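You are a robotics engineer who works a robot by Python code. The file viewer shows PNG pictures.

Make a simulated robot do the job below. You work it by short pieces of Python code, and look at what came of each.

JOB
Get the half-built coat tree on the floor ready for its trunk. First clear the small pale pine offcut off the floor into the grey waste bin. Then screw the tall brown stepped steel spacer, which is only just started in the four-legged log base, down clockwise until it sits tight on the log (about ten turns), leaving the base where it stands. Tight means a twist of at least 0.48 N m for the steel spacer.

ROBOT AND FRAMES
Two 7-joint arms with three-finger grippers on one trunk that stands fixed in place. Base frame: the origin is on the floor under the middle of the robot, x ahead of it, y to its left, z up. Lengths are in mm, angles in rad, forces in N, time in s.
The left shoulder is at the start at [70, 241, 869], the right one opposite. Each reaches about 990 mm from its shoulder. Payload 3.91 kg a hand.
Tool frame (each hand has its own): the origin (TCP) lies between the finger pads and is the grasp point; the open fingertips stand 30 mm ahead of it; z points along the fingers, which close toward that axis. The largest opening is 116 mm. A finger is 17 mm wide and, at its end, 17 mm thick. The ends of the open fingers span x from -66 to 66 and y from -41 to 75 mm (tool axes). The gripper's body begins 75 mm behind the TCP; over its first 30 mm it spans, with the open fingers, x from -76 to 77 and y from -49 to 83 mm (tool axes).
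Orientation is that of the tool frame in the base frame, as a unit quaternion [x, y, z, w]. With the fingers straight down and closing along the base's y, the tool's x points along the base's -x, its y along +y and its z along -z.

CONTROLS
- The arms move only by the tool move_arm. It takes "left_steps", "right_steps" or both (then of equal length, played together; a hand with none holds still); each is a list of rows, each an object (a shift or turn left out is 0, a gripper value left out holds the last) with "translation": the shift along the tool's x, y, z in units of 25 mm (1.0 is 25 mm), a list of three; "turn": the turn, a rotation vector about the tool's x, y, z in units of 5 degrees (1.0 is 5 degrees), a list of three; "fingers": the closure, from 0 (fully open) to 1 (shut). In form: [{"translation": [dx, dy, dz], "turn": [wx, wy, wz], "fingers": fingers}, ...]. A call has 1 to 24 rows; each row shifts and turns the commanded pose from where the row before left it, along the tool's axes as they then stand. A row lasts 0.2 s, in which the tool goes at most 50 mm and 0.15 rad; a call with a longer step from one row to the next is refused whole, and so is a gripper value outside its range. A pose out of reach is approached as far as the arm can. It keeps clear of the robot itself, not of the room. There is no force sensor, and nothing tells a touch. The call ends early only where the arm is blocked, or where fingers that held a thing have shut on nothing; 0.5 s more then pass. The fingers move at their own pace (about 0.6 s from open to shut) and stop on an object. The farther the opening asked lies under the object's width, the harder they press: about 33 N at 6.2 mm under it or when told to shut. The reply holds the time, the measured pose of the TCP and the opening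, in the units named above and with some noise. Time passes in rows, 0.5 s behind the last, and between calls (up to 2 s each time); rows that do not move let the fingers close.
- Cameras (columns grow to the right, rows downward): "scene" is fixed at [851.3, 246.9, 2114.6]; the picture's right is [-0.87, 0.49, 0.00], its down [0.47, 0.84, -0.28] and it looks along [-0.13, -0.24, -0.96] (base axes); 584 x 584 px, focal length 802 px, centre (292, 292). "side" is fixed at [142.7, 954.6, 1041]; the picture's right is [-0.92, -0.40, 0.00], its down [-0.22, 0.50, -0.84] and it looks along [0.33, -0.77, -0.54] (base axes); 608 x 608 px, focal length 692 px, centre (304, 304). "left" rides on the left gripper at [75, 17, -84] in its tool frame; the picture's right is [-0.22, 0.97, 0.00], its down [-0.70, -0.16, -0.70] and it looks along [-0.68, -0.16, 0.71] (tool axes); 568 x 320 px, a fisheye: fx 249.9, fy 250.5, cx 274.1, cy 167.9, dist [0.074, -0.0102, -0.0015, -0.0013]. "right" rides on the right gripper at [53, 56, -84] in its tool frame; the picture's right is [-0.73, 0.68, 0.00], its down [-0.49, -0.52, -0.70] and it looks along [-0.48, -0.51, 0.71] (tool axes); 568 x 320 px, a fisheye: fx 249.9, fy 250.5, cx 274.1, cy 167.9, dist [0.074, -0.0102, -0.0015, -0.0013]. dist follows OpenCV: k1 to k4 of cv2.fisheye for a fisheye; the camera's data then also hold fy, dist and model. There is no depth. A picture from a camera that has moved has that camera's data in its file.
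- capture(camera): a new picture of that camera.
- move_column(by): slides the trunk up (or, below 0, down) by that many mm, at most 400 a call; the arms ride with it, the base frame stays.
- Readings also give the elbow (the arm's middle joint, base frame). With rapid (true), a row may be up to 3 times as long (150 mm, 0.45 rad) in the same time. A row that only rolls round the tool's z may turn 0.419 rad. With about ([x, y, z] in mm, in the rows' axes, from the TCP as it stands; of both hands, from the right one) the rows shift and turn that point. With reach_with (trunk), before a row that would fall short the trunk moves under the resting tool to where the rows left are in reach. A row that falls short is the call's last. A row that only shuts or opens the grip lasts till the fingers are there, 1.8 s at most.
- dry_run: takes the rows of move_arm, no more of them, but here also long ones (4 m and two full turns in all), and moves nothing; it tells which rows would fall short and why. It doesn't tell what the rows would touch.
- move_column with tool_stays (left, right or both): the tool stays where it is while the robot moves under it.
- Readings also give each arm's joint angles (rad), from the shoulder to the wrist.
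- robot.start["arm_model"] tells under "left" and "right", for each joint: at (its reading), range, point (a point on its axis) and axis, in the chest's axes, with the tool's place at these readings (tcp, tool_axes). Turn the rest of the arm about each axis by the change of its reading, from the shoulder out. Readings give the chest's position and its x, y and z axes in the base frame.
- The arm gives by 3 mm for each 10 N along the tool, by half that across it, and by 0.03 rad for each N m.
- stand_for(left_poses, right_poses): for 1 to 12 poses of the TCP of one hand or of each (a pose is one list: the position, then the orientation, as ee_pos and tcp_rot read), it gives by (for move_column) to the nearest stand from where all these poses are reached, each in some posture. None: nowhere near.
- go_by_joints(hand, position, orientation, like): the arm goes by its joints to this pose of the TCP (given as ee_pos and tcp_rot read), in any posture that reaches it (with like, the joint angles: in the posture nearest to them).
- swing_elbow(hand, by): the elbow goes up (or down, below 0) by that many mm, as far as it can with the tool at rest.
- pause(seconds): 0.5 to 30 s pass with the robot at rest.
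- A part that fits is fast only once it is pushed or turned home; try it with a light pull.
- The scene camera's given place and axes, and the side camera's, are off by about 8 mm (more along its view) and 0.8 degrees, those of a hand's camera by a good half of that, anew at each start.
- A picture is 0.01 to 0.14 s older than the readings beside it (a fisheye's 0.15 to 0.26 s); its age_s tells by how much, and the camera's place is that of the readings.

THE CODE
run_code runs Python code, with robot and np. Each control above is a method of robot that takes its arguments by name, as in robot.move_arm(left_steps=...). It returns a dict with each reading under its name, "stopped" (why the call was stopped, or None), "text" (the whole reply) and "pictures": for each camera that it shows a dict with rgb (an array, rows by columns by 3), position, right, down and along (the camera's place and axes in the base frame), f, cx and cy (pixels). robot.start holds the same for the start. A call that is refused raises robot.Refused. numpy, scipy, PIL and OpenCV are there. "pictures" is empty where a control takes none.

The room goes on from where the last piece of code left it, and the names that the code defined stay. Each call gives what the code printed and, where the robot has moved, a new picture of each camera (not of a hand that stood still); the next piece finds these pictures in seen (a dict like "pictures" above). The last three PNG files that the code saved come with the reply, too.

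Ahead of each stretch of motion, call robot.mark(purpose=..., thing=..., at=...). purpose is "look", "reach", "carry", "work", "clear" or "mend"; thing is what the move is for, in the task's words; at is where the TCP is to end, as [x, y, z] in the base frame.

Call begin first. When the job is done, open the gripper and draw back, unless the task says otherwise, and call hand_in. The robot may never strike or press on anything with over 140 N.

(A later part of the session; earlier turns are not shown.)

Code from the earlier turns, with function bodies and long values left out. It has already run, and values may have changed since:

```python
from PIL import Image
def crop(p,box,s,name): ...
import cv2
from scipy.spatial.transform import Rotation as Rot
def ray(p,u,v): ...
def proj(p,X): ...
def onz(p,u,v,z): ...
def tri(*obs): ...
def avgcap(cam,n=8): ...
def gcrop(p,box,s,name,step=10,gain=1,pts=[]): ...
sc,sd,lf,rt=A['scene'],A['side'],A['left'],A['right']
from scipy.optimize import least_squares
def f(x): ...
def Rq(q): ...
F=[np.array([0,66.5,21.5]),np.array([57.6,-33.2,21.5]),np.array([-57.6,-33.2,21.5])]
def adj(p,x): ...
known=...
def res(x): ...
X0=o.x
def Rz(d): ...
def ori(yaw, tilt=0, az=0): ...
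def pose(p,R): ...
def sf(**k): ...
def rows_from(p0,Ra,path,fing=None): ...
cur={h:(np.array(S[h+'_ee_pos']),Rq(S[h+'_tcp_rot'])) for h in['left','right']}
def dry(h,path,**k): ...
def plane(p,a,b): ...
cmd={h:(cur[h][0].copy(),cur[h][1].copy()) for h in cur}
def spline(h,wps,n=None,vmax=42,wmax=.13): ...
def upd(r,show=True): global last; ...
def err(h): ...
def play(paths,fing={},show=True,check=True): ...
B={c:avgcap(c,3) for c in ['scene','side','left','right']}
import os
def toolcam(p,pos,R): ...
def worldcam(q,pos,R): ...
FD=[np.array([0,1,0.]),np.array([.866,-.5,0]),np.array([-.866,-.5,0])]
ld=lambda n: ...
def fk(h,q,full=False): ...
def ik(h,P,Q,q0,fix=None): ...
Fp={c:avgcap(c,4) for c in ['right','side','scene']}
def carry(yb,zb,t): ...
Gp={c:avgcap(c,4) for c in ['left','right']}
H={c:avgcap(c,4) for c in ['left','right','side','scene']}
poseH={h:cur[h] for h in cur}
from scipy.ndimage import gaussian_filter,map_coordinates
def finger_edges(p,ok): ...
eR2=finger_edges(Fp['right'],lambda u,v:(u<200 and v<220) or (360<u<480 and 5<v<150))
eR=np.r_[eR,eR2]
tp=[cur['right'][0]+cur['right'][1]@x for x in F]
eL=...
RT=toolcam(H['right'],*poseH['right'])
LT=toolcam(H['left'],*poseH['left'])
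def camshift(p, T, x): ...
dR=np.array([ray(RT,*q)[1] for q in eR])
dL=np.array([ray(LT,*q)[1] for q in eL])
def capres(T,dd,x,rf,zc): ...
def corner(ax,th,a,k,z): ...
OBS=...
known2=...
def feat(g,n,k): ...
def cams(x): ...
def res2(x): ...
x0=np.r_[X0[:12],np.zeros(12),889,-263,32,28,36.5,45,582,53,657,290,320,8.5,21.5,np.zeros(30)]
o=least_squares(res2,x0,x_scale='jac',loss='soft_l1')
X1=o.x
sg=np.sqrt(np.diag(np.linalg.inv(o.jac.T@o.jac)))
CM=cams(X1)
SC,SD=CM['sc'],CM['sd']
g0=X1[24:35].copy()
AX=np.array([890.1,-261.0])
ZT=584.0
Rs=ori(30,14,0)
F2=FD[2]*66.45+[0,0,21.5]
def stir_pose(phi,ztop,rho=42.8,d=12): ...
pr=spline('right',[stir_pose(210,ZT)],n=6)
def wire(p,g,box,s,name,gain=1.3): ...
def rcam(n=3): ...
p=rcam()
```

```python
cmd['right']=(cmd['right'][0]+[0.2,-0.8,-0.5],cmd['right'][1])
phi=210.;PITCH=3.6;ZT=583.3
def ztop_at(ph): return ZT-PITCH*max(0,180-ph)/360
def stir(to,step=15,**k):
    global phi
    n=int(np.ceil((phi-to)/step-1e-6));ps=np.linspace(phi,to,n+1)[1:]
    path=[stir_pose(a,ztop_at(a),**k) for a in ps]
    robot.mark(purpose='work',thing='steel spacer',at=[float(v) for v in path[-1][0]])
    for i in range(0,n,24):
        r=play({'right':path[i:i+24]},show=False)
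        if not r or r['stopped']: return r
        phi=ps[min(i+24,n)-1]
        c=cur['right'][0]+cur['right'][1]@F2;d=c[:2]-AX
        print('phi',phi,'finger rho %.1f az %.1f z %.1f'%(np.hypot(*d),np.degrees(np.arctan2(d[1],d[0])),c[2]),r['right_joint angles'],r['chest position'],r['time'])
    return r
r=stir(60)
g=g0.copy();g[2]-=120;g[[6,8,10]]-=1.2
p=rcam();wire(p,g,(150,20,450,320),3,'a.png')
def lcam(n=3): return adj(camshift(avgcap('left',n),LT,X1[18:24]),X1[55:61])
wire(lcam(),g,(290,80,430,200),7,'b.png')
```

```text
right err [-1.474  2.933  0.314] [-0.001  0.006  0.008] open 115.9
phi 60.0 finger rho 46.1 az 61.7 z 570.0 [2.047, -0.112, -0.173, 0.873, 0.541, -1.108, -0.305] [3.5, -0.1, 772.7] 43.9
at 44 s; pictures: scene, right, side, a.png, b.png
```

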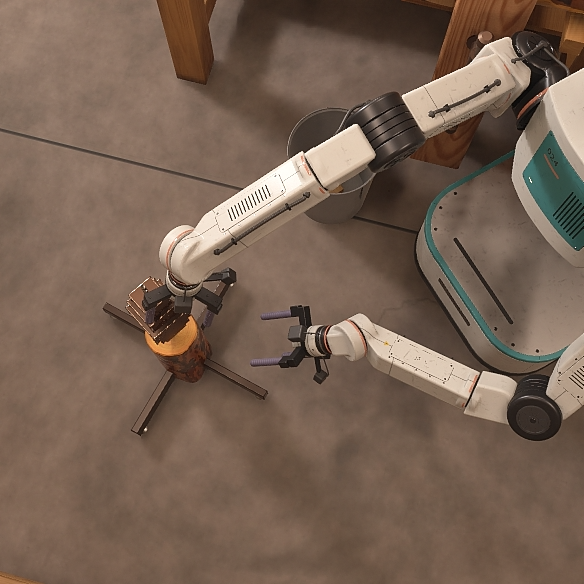

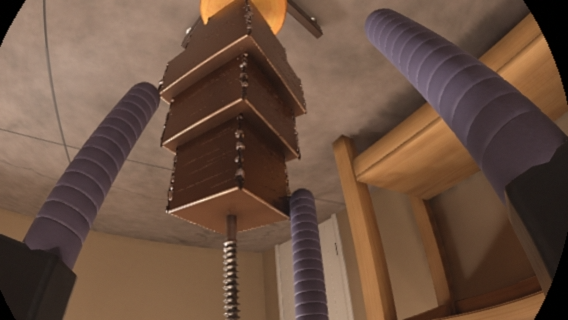

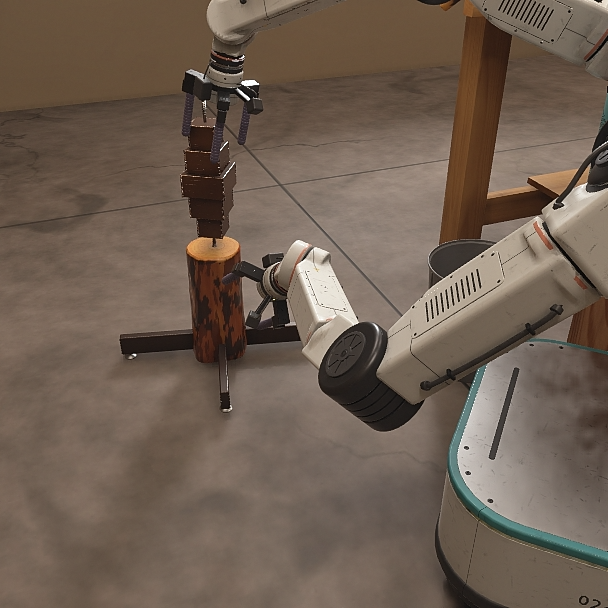

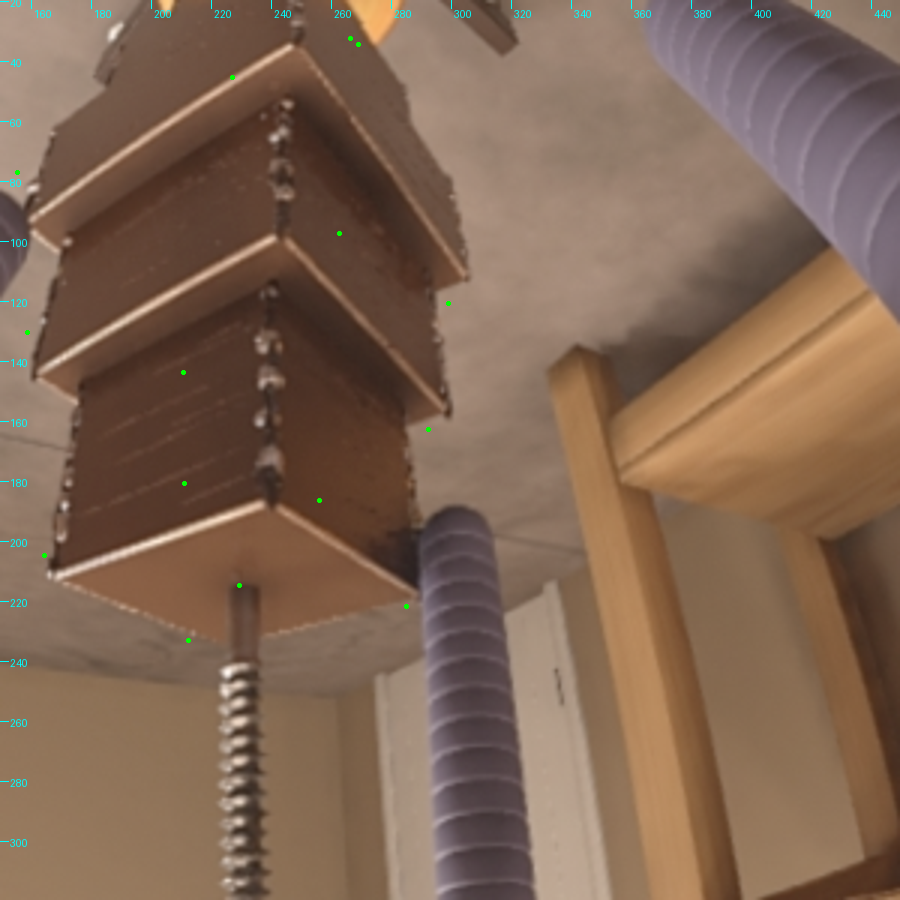

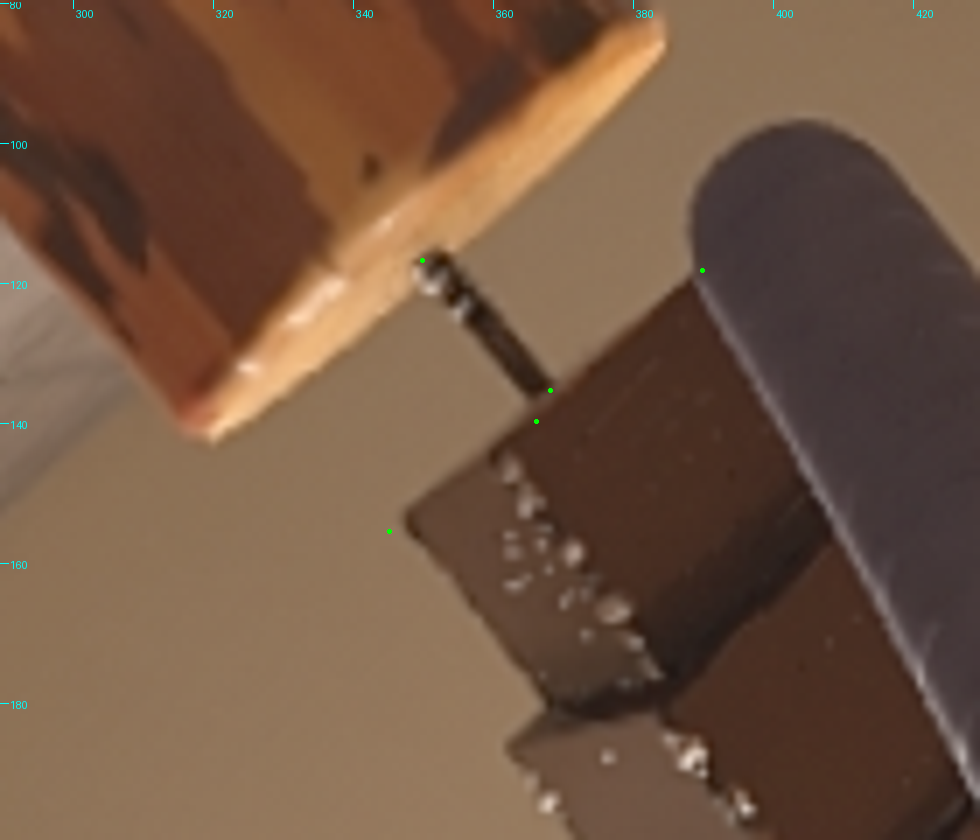

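```python
from scipy.optimize import minimize
def projN(p,X):
    d=X-p['position'];c=np.c_[d@p['right'],d@p['down'],d@p['along']]
    if 'dist' not in p: return np.c_[p['cx']+p['f']*c[:,0]/c[:,2],p['cy']+p['f']*c[:,1]/c[:,2]]
    r=np.hypot(c[:,0],c[:,1]);t=np.arctan2(r,c[:,2]);k=p['dist'];td=t*(1+k[0]*t**2+k[1]*t**4+k[2]*t**6+k[3]*t**8)
    return np.c_[p['cx']+p['f']*td*c[:,0]/r,p['cy']+p['fy']*td*c[:,1]/r]
def edges(p,ax,th,zt):
    # bright top bevels on the faces turned to the camera
    out=[];s=np.linspace(.04,.96,30)[:,None]
    for a,z in[(g0[3]-.3,zt-.3),(g0[4]-.3,zt-g0[7]-.3),(g0[5]-.3,zt-2*g0[7]-.3)]:
        for k in range(4):
            A_,B_=corner(ax,th,a,k,z),corner(ax,th,a,k+1,z);m=(A_+B_)/2
            if (m[:2]-ax)@(p['position'][:2]-m[:2])>0: out.append(A_+s*(B_-A_))
    return np.vstack(out)
def fit(p,zt):
    a=p['rgb'].astype(float).mean(2)
    def cost(x,img):
        q=projN(p,edges(p,x[:2],x[2],x[3]));return -np.clip(map_coordinates(img,[q[:,1],q[:,0]],order=1),-5,25).mean()+.004*((x[0]-AX[0])**2+(x[1]-AX[1])**2)
    i1=gaussian_filter(a,1.8)-gaussian_filter(a,5);i2=gaussian_filter(a,.8)-gaussian_filter(a,2)
    x=min(([*AX,t,zt+dz] for t in np.arange(0,90,1.5) for dz in(-4,-2,0,2,4)),key=lambda x:cost(np.array(x),i1));x=np.array(x)
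    for im in(i1,i2):
        o=minimize(cost,x,args=(im,),method='Nelder-Mead',options={'initial_simplex':x+np.r_[np.zeros((1,4)),np.eye(4)*1.2]});x=o.x
    return x,o.fun
def report(zt):
    p=rcam();x,c=fit(p,zt);f=cur['right'][0]+cur['right'][1]@F2;d=f[:2]-x[:2];az=np.degrees(np.arctan2(d[1],d[0]))
    rel=(az-x[2]+60)%90-60;rho=np.hypot(*d)
    print('spacer',x,'score %.1f'%c,'| finger rho %.1f rel %.1f normal %.1f along %.1f depth %.1f'%(rho,rel,rho*np.cos(np.radians(rel)),-rho*np.sin(np.radians(rel)),x[3]-f[2]))
    g=g0.copy();g[:3]=x[:3];g[[6,8,10]]+=x[3]-g0[6]
    wire(p,g,(120,0,480,320),3,'a.png');wire(lcam(),g,(290,80,430,200),7,'b.png')
    return x
x=report(582)
```

```text
spacer [ 893.676 -262.26    14.18   582.13 ] score -19.6 | finger rho 45.6 rel -37.8 normal 36.1 along 28.0 depth 12.1
at 44 s; pictures: a.png, b.png
```

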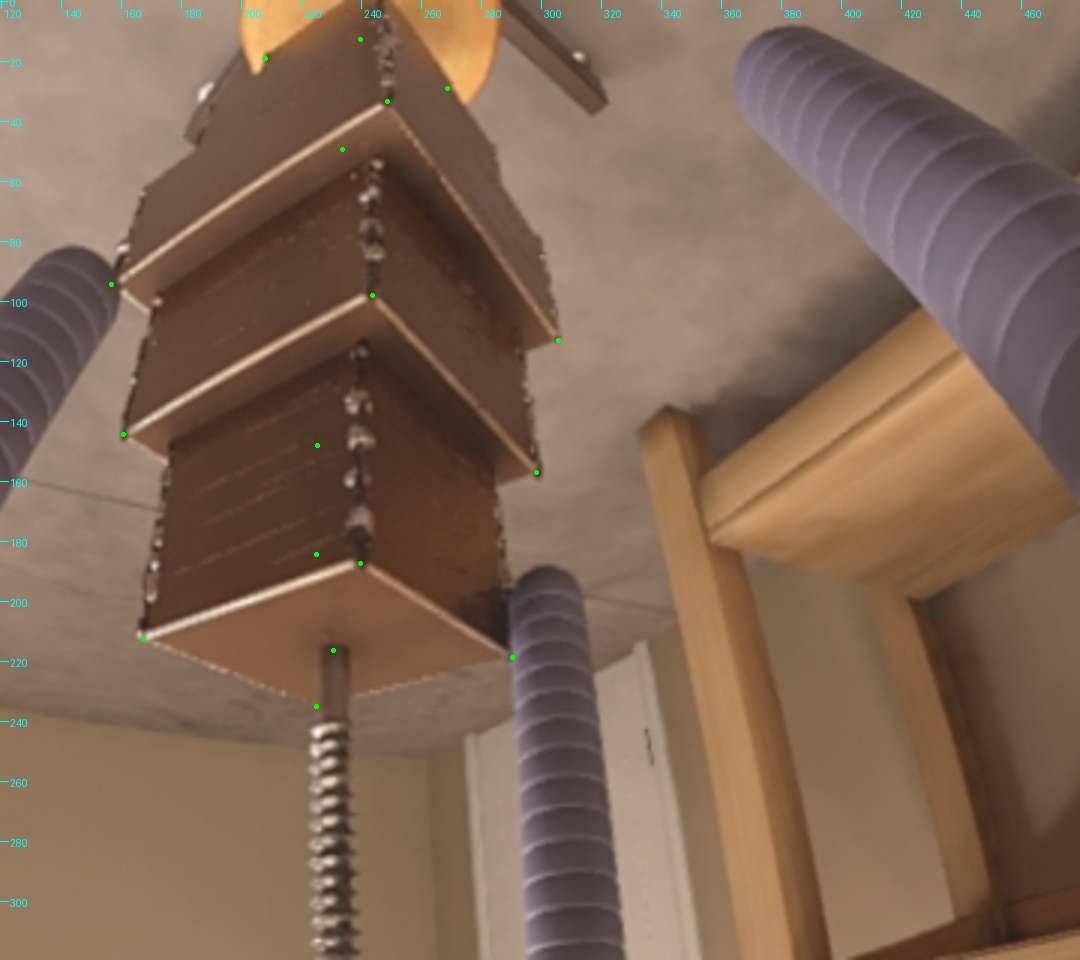

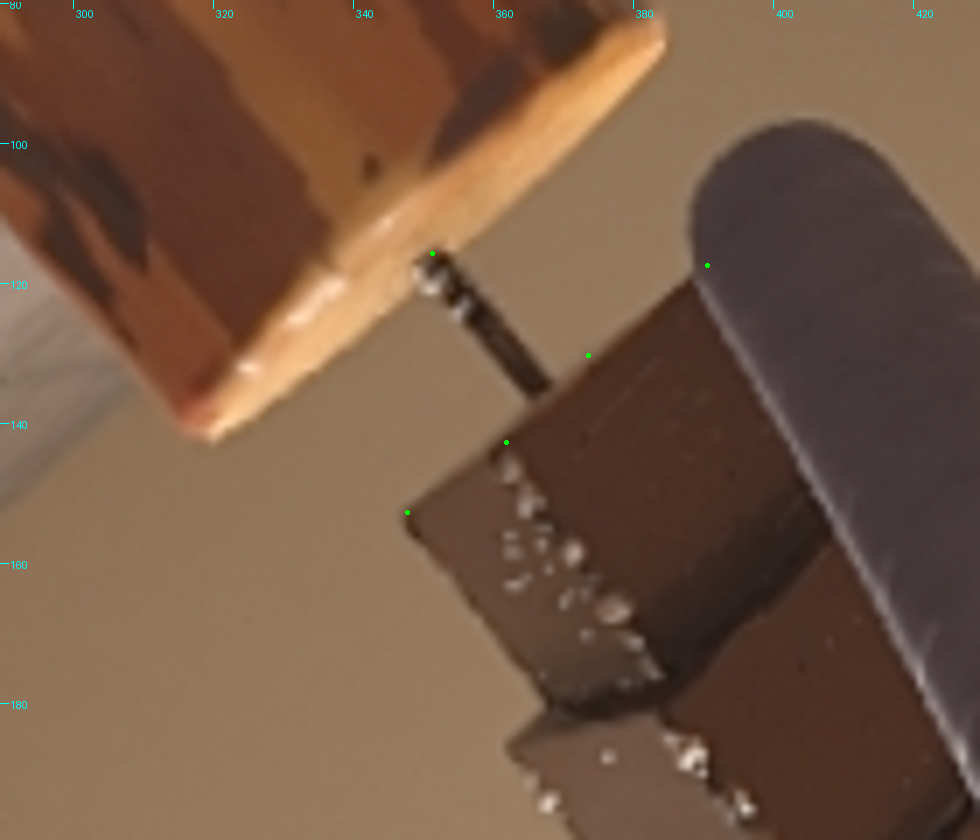

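```python
AX=np.array([891.0,-261.5])
r=stir(-15,rho=41.3)
x=report(581.5)
gcrop(avgcap('side',3),(150,40,280,200),6,'c.png',gain=1.5)
```

```text
right err [0.221 1.388 1.864] [-0.     0.002  0.006] open 115.9
phi -15.0 finger rho 43.5 az -11.8 z 571.1 [1.957, -0.021, -0.175, 0.696, 0.538, -1.203, -0.312] [3.6, -0.4, 772.8] 45.4
spacer [ 889.748 -260.353   19.799  581.092] score -12.5 | finger rho 44.9 rel -32.7 normal 37.8 along 24.3 depth 10.0
at 45 s; pictures: scene, right, side, a.png, b.png, c.png
```

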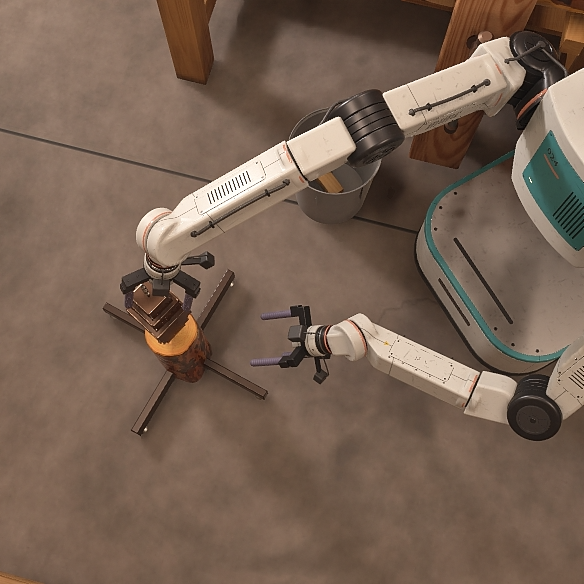

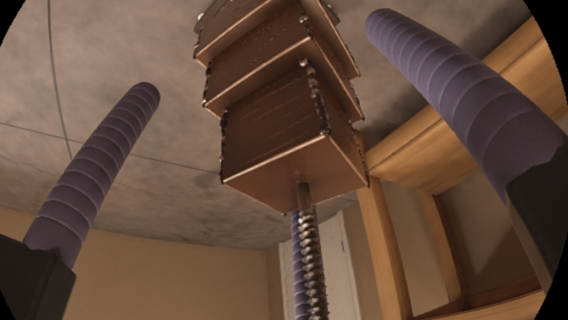

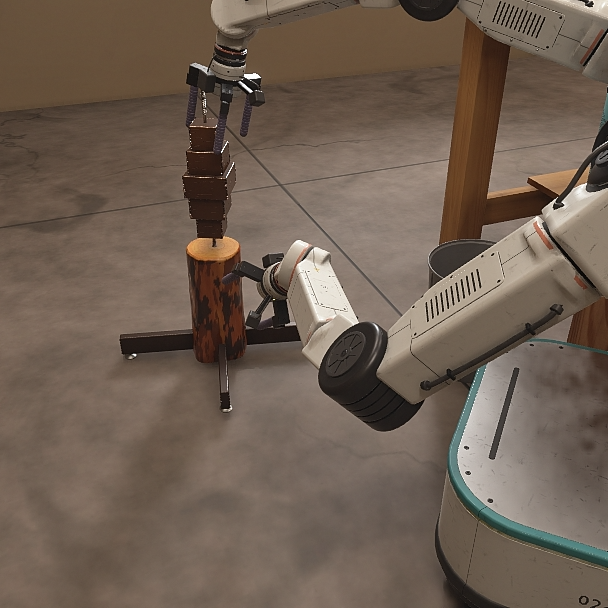

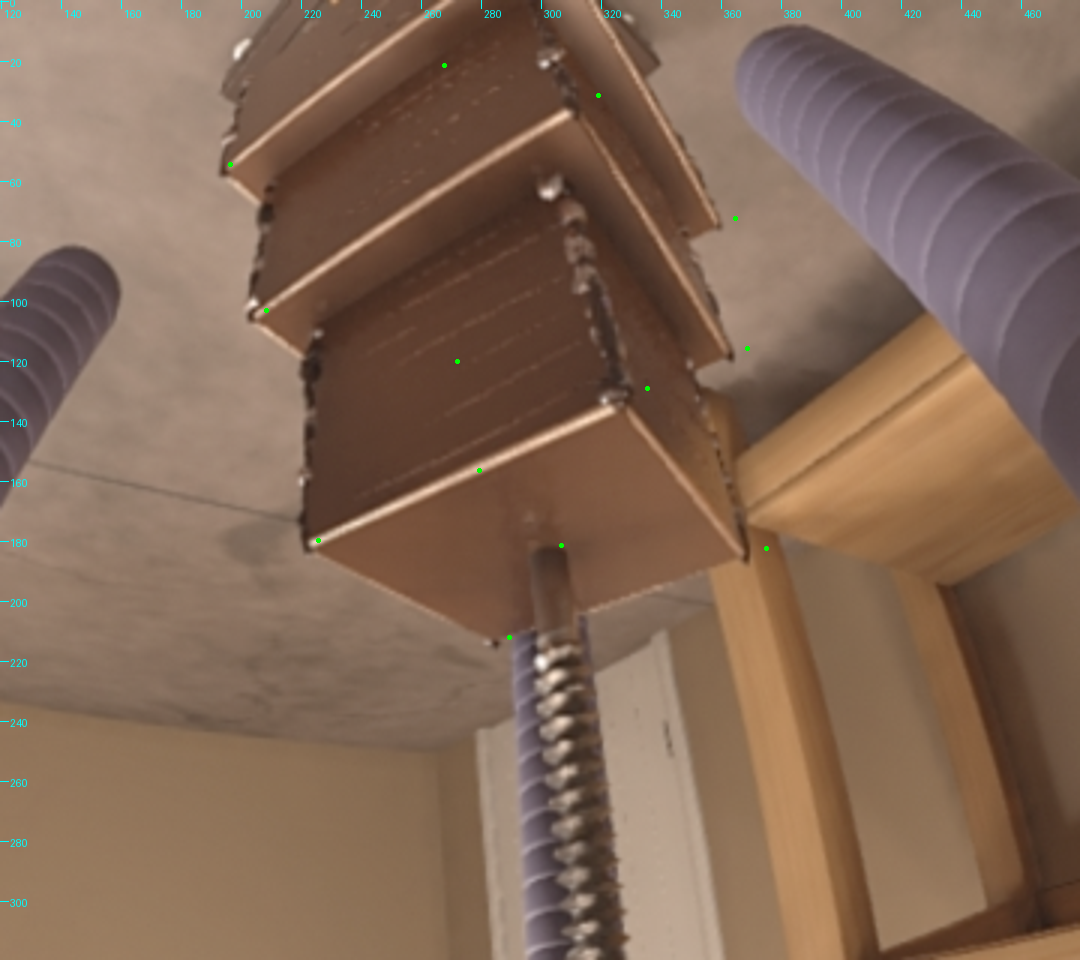

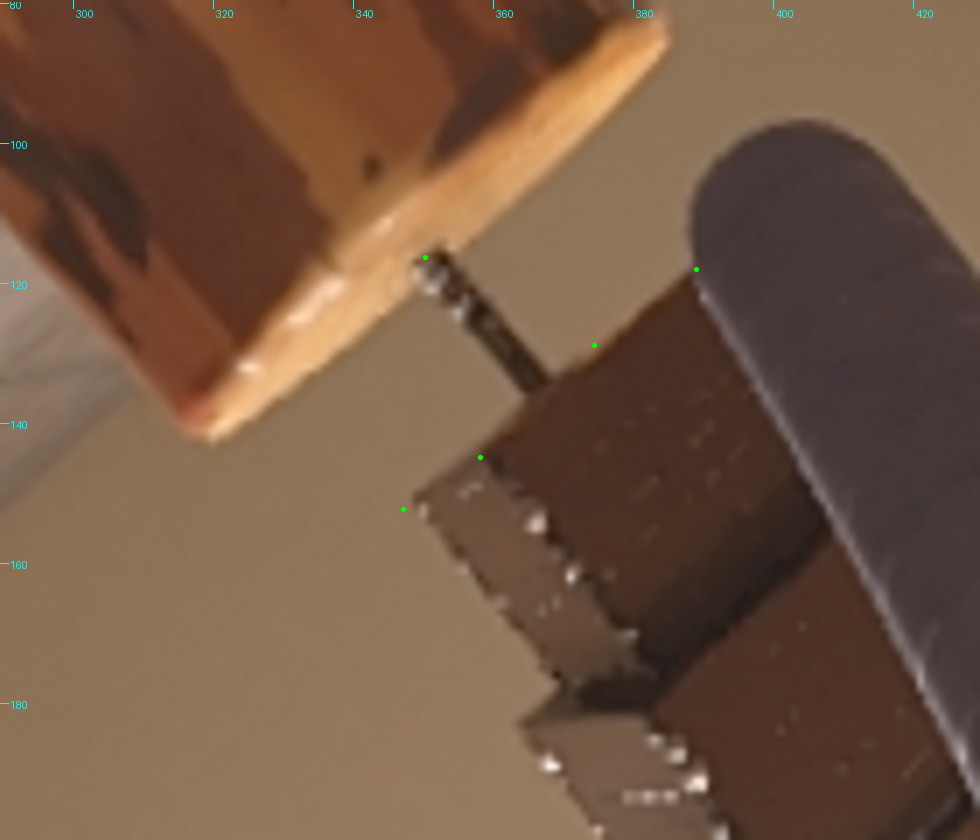

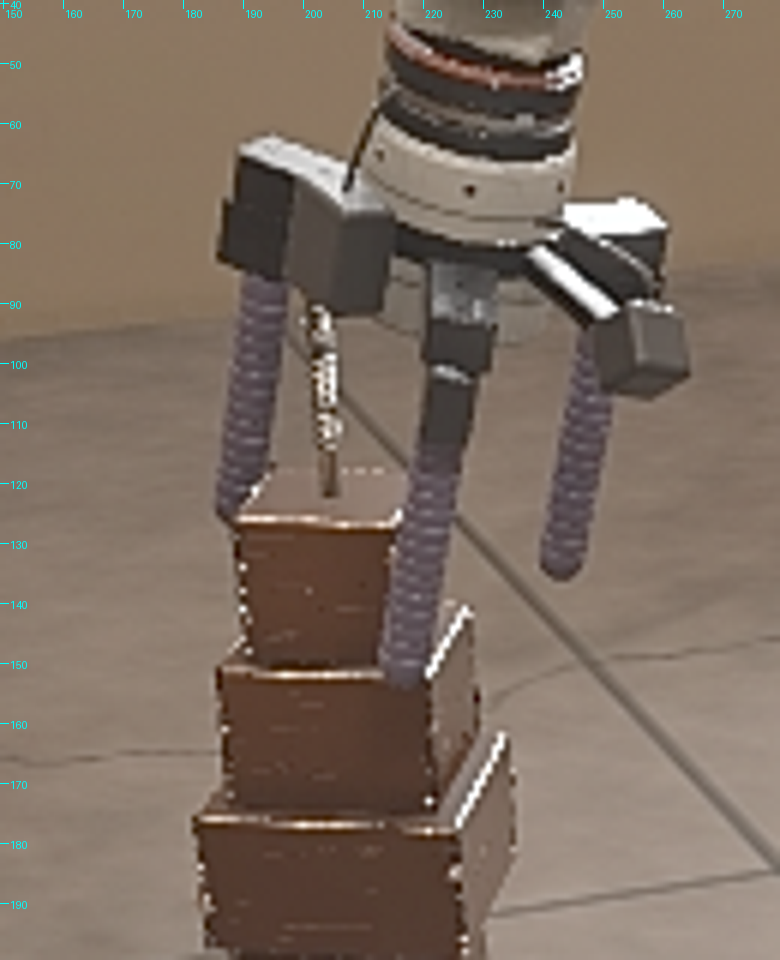

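```python
def fit(p,zt):
    a=p['rgb'].astype(float).mean(2)
    def cost(x,img):
        q=projN(p,edges(p,x[:2],x[2],x[3]));return -np.clip(map_coordinates(img,[q[:,1],q[:,0]],order=1),-5,15).mean()+.004*((x[0]-AX[0])**2+(x[1]-AX[1])**2)
    i1=gaussian_filter(a,1.5)-gaussian_filter(a,4);i2=gaussian_filter(a,.8)-gaussian_filter(a,2)
    c=sorted((np.array([AX[0],AX[1]+dy,t,zt+dz]) for t in np.arange(0,90,2) for dz in(-3,-1.5,0,1.5,3) for dy in(-2,0,2)),key=lambda x:cost(x,i1))[:5];best=None
    for x in c:
        for im in(i1,i2):
            o=minimize(cost,x,args=(im,),method='Nelder-Mead',options={'initial_simplex':x+np.r_[np.zeros((1,4)),np.eye(4)*1.2],'xatol':.02,'fatol':.01});x=o.x
        if best is None or o.fun<best[1]: best=(x,o.fun)
    return best
x=report(581.3)
AX=np.array([890.8,-262.0])
r=stir(-375,rho=41.3,d=12.5)
x=report(ztop_at(phi))
```

```text
spacer [ 891.573 -264.358   19.326  580.52 ] score -13.4 | finger rho 42.4 rel -27.5 normal 37.6 along 19.6 depth 9.4
right err [-0.179  0.888 -0.336] [-0.001  0.004  0.006] open 115.9
phi -375.0 finger rho 43.2 az -12.5 z 564.7 [1.95, -0.021, -0.178, 0.696, 0.539, -1.196, -0.318] [4.4, -0.6, 773.1] 50.6
spacer [ 889.649 -266.049   20.015  577.625] score -13.4 | finger rho 43.6 rel -27.0 normal 38.9 along 19.8 depth 13.0
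at 51 s; pictures: scene, right, side, a.png, b.png
```

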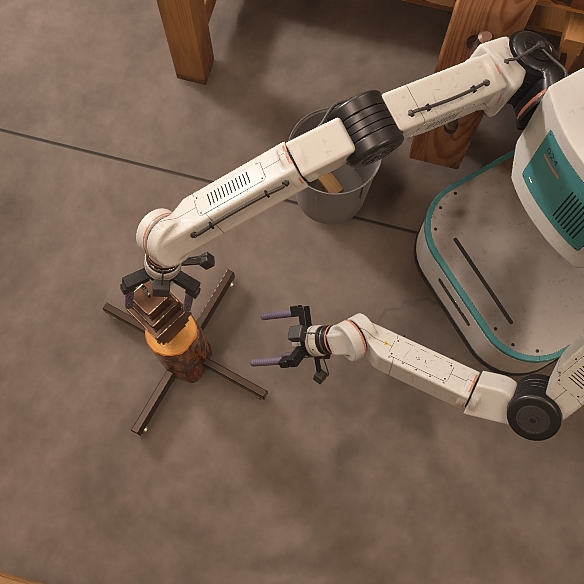

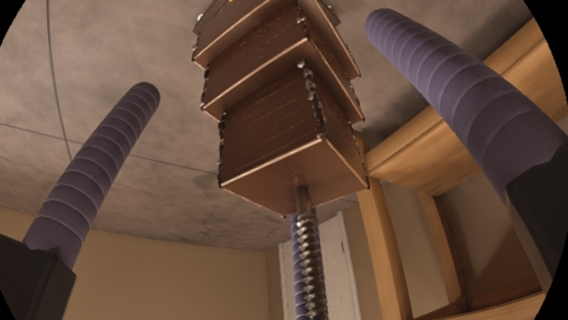

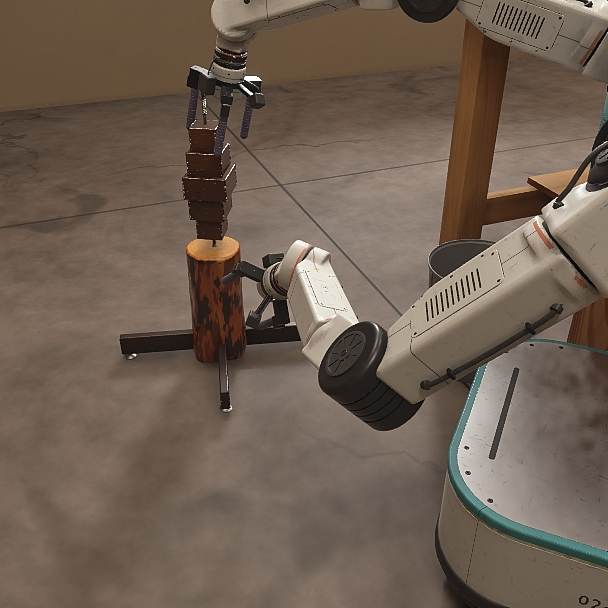

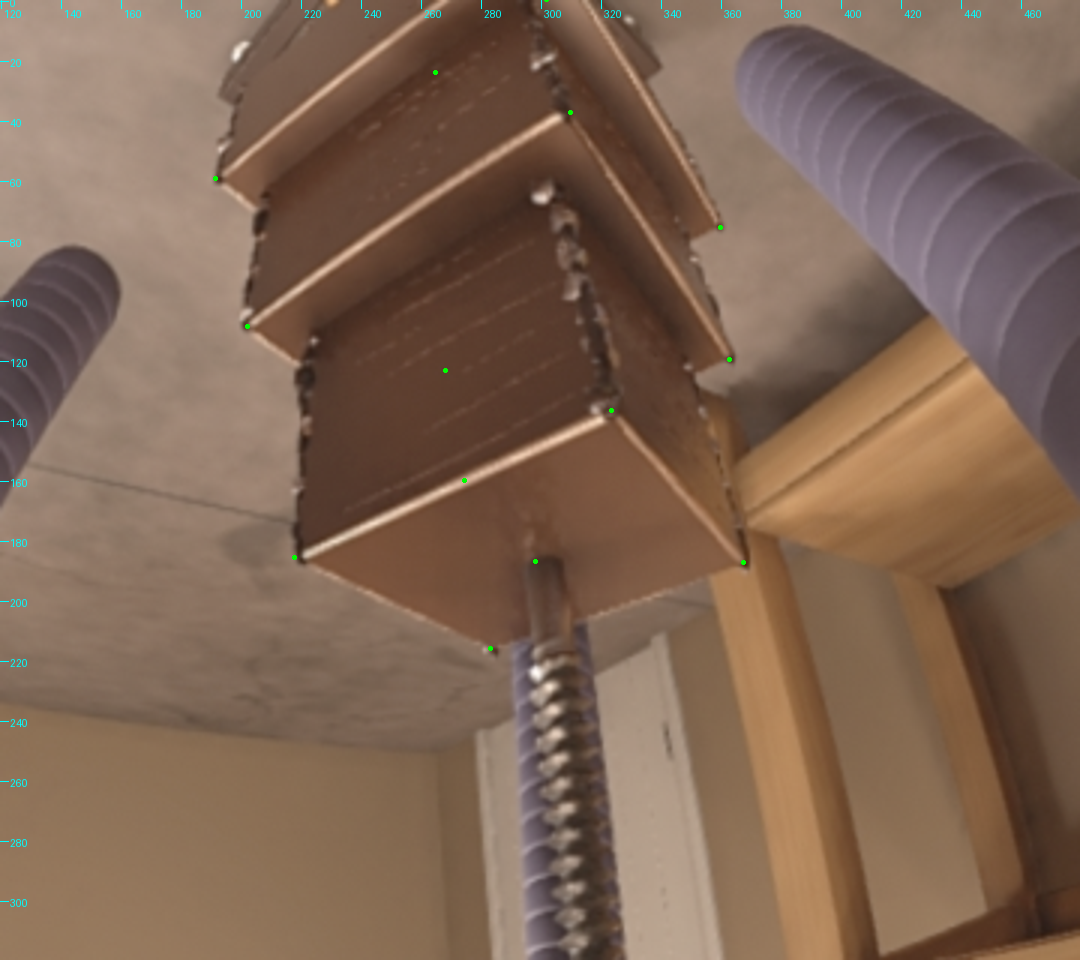

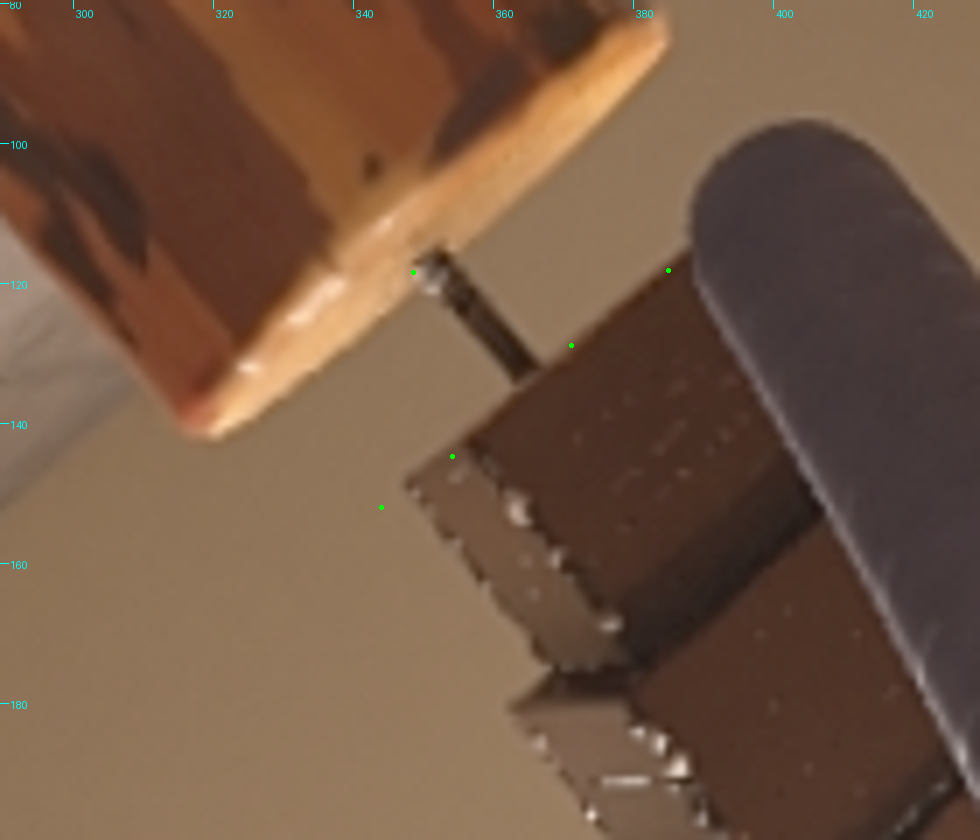

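```python
def gap(th,p=None):
    p=p or lcam();a=gaussian_filter(p['rgb'].astype(float).mean(2),.6);s=np.linspace(.1,.9,25)[:,None];ax=g0[:2]
    def pts(z):
        out=[]
        for k in range(4):
            A_,B_=corner(ax,th,g0[3],k,z),corner(ax,th,g0[3],k+1,z);m=(A_+B_)/2
            if (m[:2]-ax)@(p['position'][:2]-m[:2])>0: out.append(A_+s*(B_-A_))
        return projN(p,np.vstack(out))
    zs=np.arange(288,336,.1);v=[]
    for z in zs:
        q1,q2=pts(z-1),pts(z+1);ok=q2[:,0]<384
        v.append(np.mean(np.log(map_coordinates(a,q1[ok,::-1].T,order=1)/map_coordinates(a,q2[ok,::-1].T,order=1))))
    return zs[np.argmax(v)]-g0[9]
def shift(p,ref,box):
    A_=cv2.cvtColor(ref['rgb'],cv2.COLOR_RGB2GRAY)[box[1]:box[3],box[0]:box[2]].astype(np.float32);B_=cv2.cvtColor(p['rgb'],cv2.COLOR_RGB2GRAY)[box[1]:box[3],box[0]:box[2]].astype(np.float32)
    return cv2.findTransformECC(A_,B_,np.eye(2,3,dtype=np.float32),cv2.MOTION_TRANSLATION)[1][:,2]
LOG=[]
def status():
    x=report(ztop_at(phi));p=lcam();gp=gap(x[2],p);LOG.append((phi,x[2],gp))
    print('gap %.1f'%gp,'log shift px',shift(p,H['left'],(270,10,350,95)));return x
print('start gap',gap(31.2,CM['HL']),'now',gap(20))
r=stir(-375-720,rho=41.3,d=12)
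x=status()
```

```text
start gap 36.544010131717414 now 30.344010131716004
right err [-0.079  1.488 -0.736] [-0.     0.002  0.006] open 115.9
phi -735.0 finger rho 43.2 az -11.7 z 561.3 [1.944, -0.024, -0.183, 0.698, 0.546, -1.187, -0.325] [4.3, -0.5, 773.6] 55.8
right err [ 0.721  1.788 -0.336] [-0.     0.004  0.004] open 115.9
phi -1095.0 finger rho 43.9 az -11.3 z 558.0 [1.937, -0.026, -0.185, 0.696, 0.546, -1.185, -0.323] [4.5, 0.0, 773.3] 61.1
spacer [ 890.432 -263.876   18.873  569.426] score -13.5 | finger rho 43.9 rel -27.7 normal 38.9 along 20.4 depth 11.5
gap 23.5 log shift px [-0.196 -0.549]
at 61 s; pictures: scene, right, side, a.png, b.png
```

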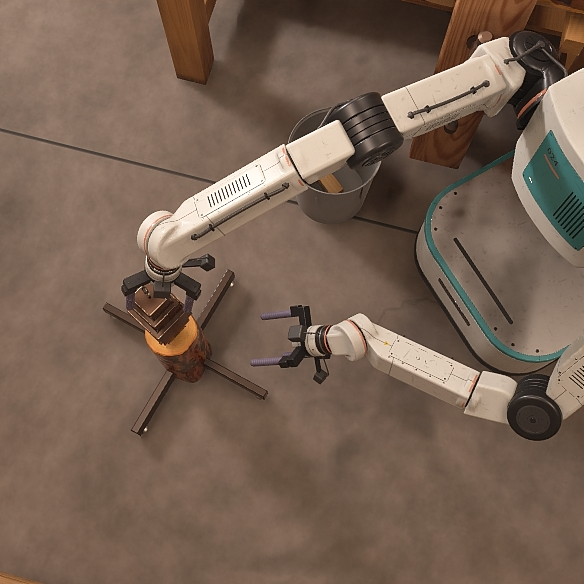

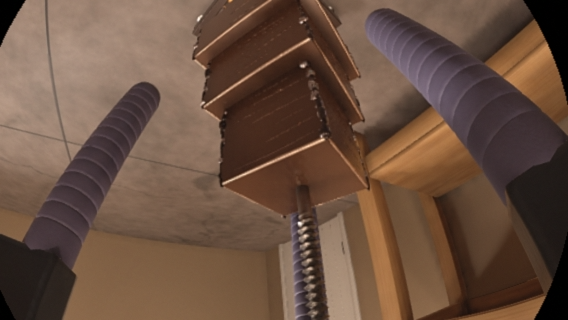

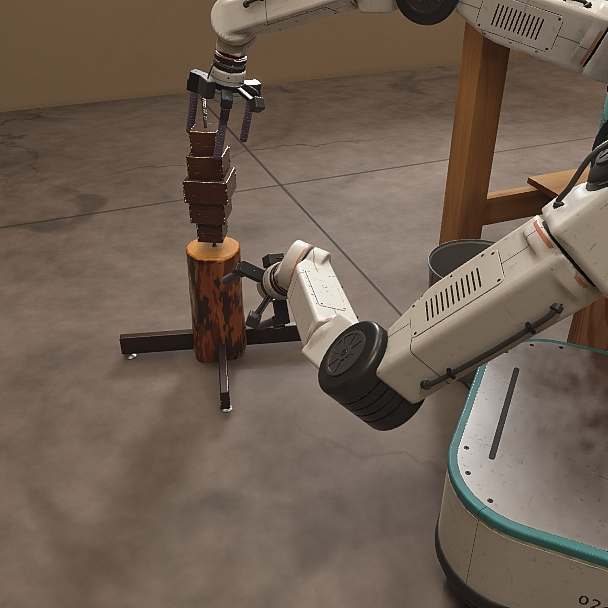

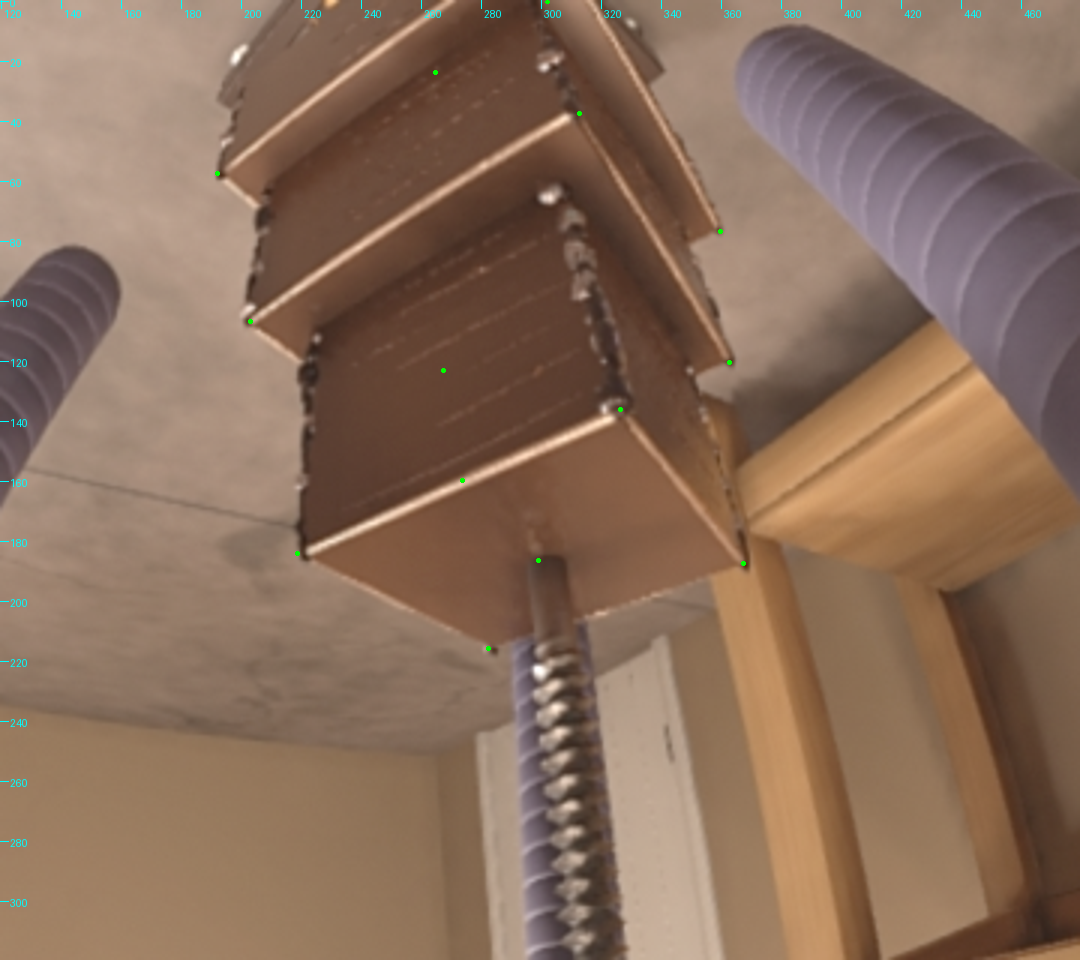

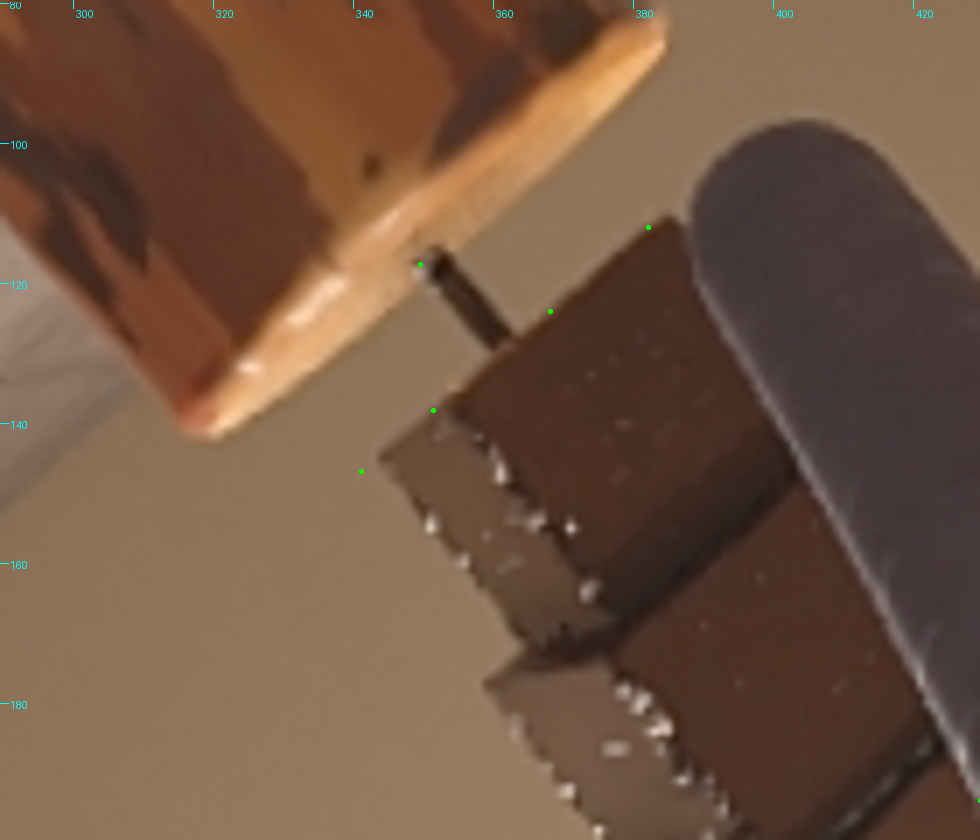

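```python
for i in range(4):
    r=stir(phi-360,rho=41.3,d=12)
    x=status()
    if not r or r['stopped'] or abs(x[3]-ztop_at(phi))>2.5 or LOG[-2][2]-LOG[-1][2]<2: print('halt');break
print((180-phi)/360)
```

```text
right err [ 1.221  1.788 -1.536] [0.    0.002 0.005] open 115.9
phi -1455.0 finger rho 44.4 az -11.1 z 553.3 [1.937, -0.026, -0.19, 0.702, 0.552, -1.176, -0.33] [3.6, -0.8, 773.7] 66.4
spacer [ 891.551 -263.733   15.325  566.809] score -13.5 | finger rho 43.4 rel -24.4 normal 39.5 along 17.9 depth 13.5
gap 20.2 log shift px [-0.092 -0.56 ]
right err [-1.279  0.488 -1.136] [0.    0.002 0.005] open 115.9
phi -1815.0 finger rho 42.2 az -13.5 z 550.1 [1.936, -0.026, -0.188, 0.709, 0.548, -1.166, -0.335] [3.8, -0.8, 773.9] 71.7
spacer [ 890.381 -263.883   15.144  562.503] score -13.5 | finger rho 42.3 rel -26.1 normal 38.0 along 18.6 depth 12.4
gap 16.3 log shift px [-0.158 -0.589]
right err [-0.879  1.688 -0.336] [-0.     0.002  0.006] open 115.9
phi -2175.0 finger rho 42.3 az -11.7 z 547.3 [1.93, -0.03, -0.192, 0.71, 0.552, -1.159, -0.337] [3.8, -0.8, 774.1] 76.9
spacer [ 890.115 -265.235   16.75   560.321] score -13.8 | finger rho 42.5 rel -23.9 normal 38.8 along 17.2 depth 13.0
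gap 13.1 log shift px [-0.037 -0.378]
right err [-1.479  0.988 -0.736] [0.001 0.004 0.007] open 115.9
phi -2535.0 finger rho 41.9 az -12.7 z 543.1 [1.929, -0.03, -0.195, 0.716, 0.553, -1.152, -0.344] [3.7, -0.8, 773.7] 82.1
spacer [ 889.81  -261.982   15.969  555.848] score -8.6 | finger rho 42.9 rel -28.4 normal 37.7 along 20.4 depth 12.7
gap 9.7 log shift px [-0.079 -0.612]
7.541666666666667
at 82 s; pictures: scene, right, side, a.png, b.png
```

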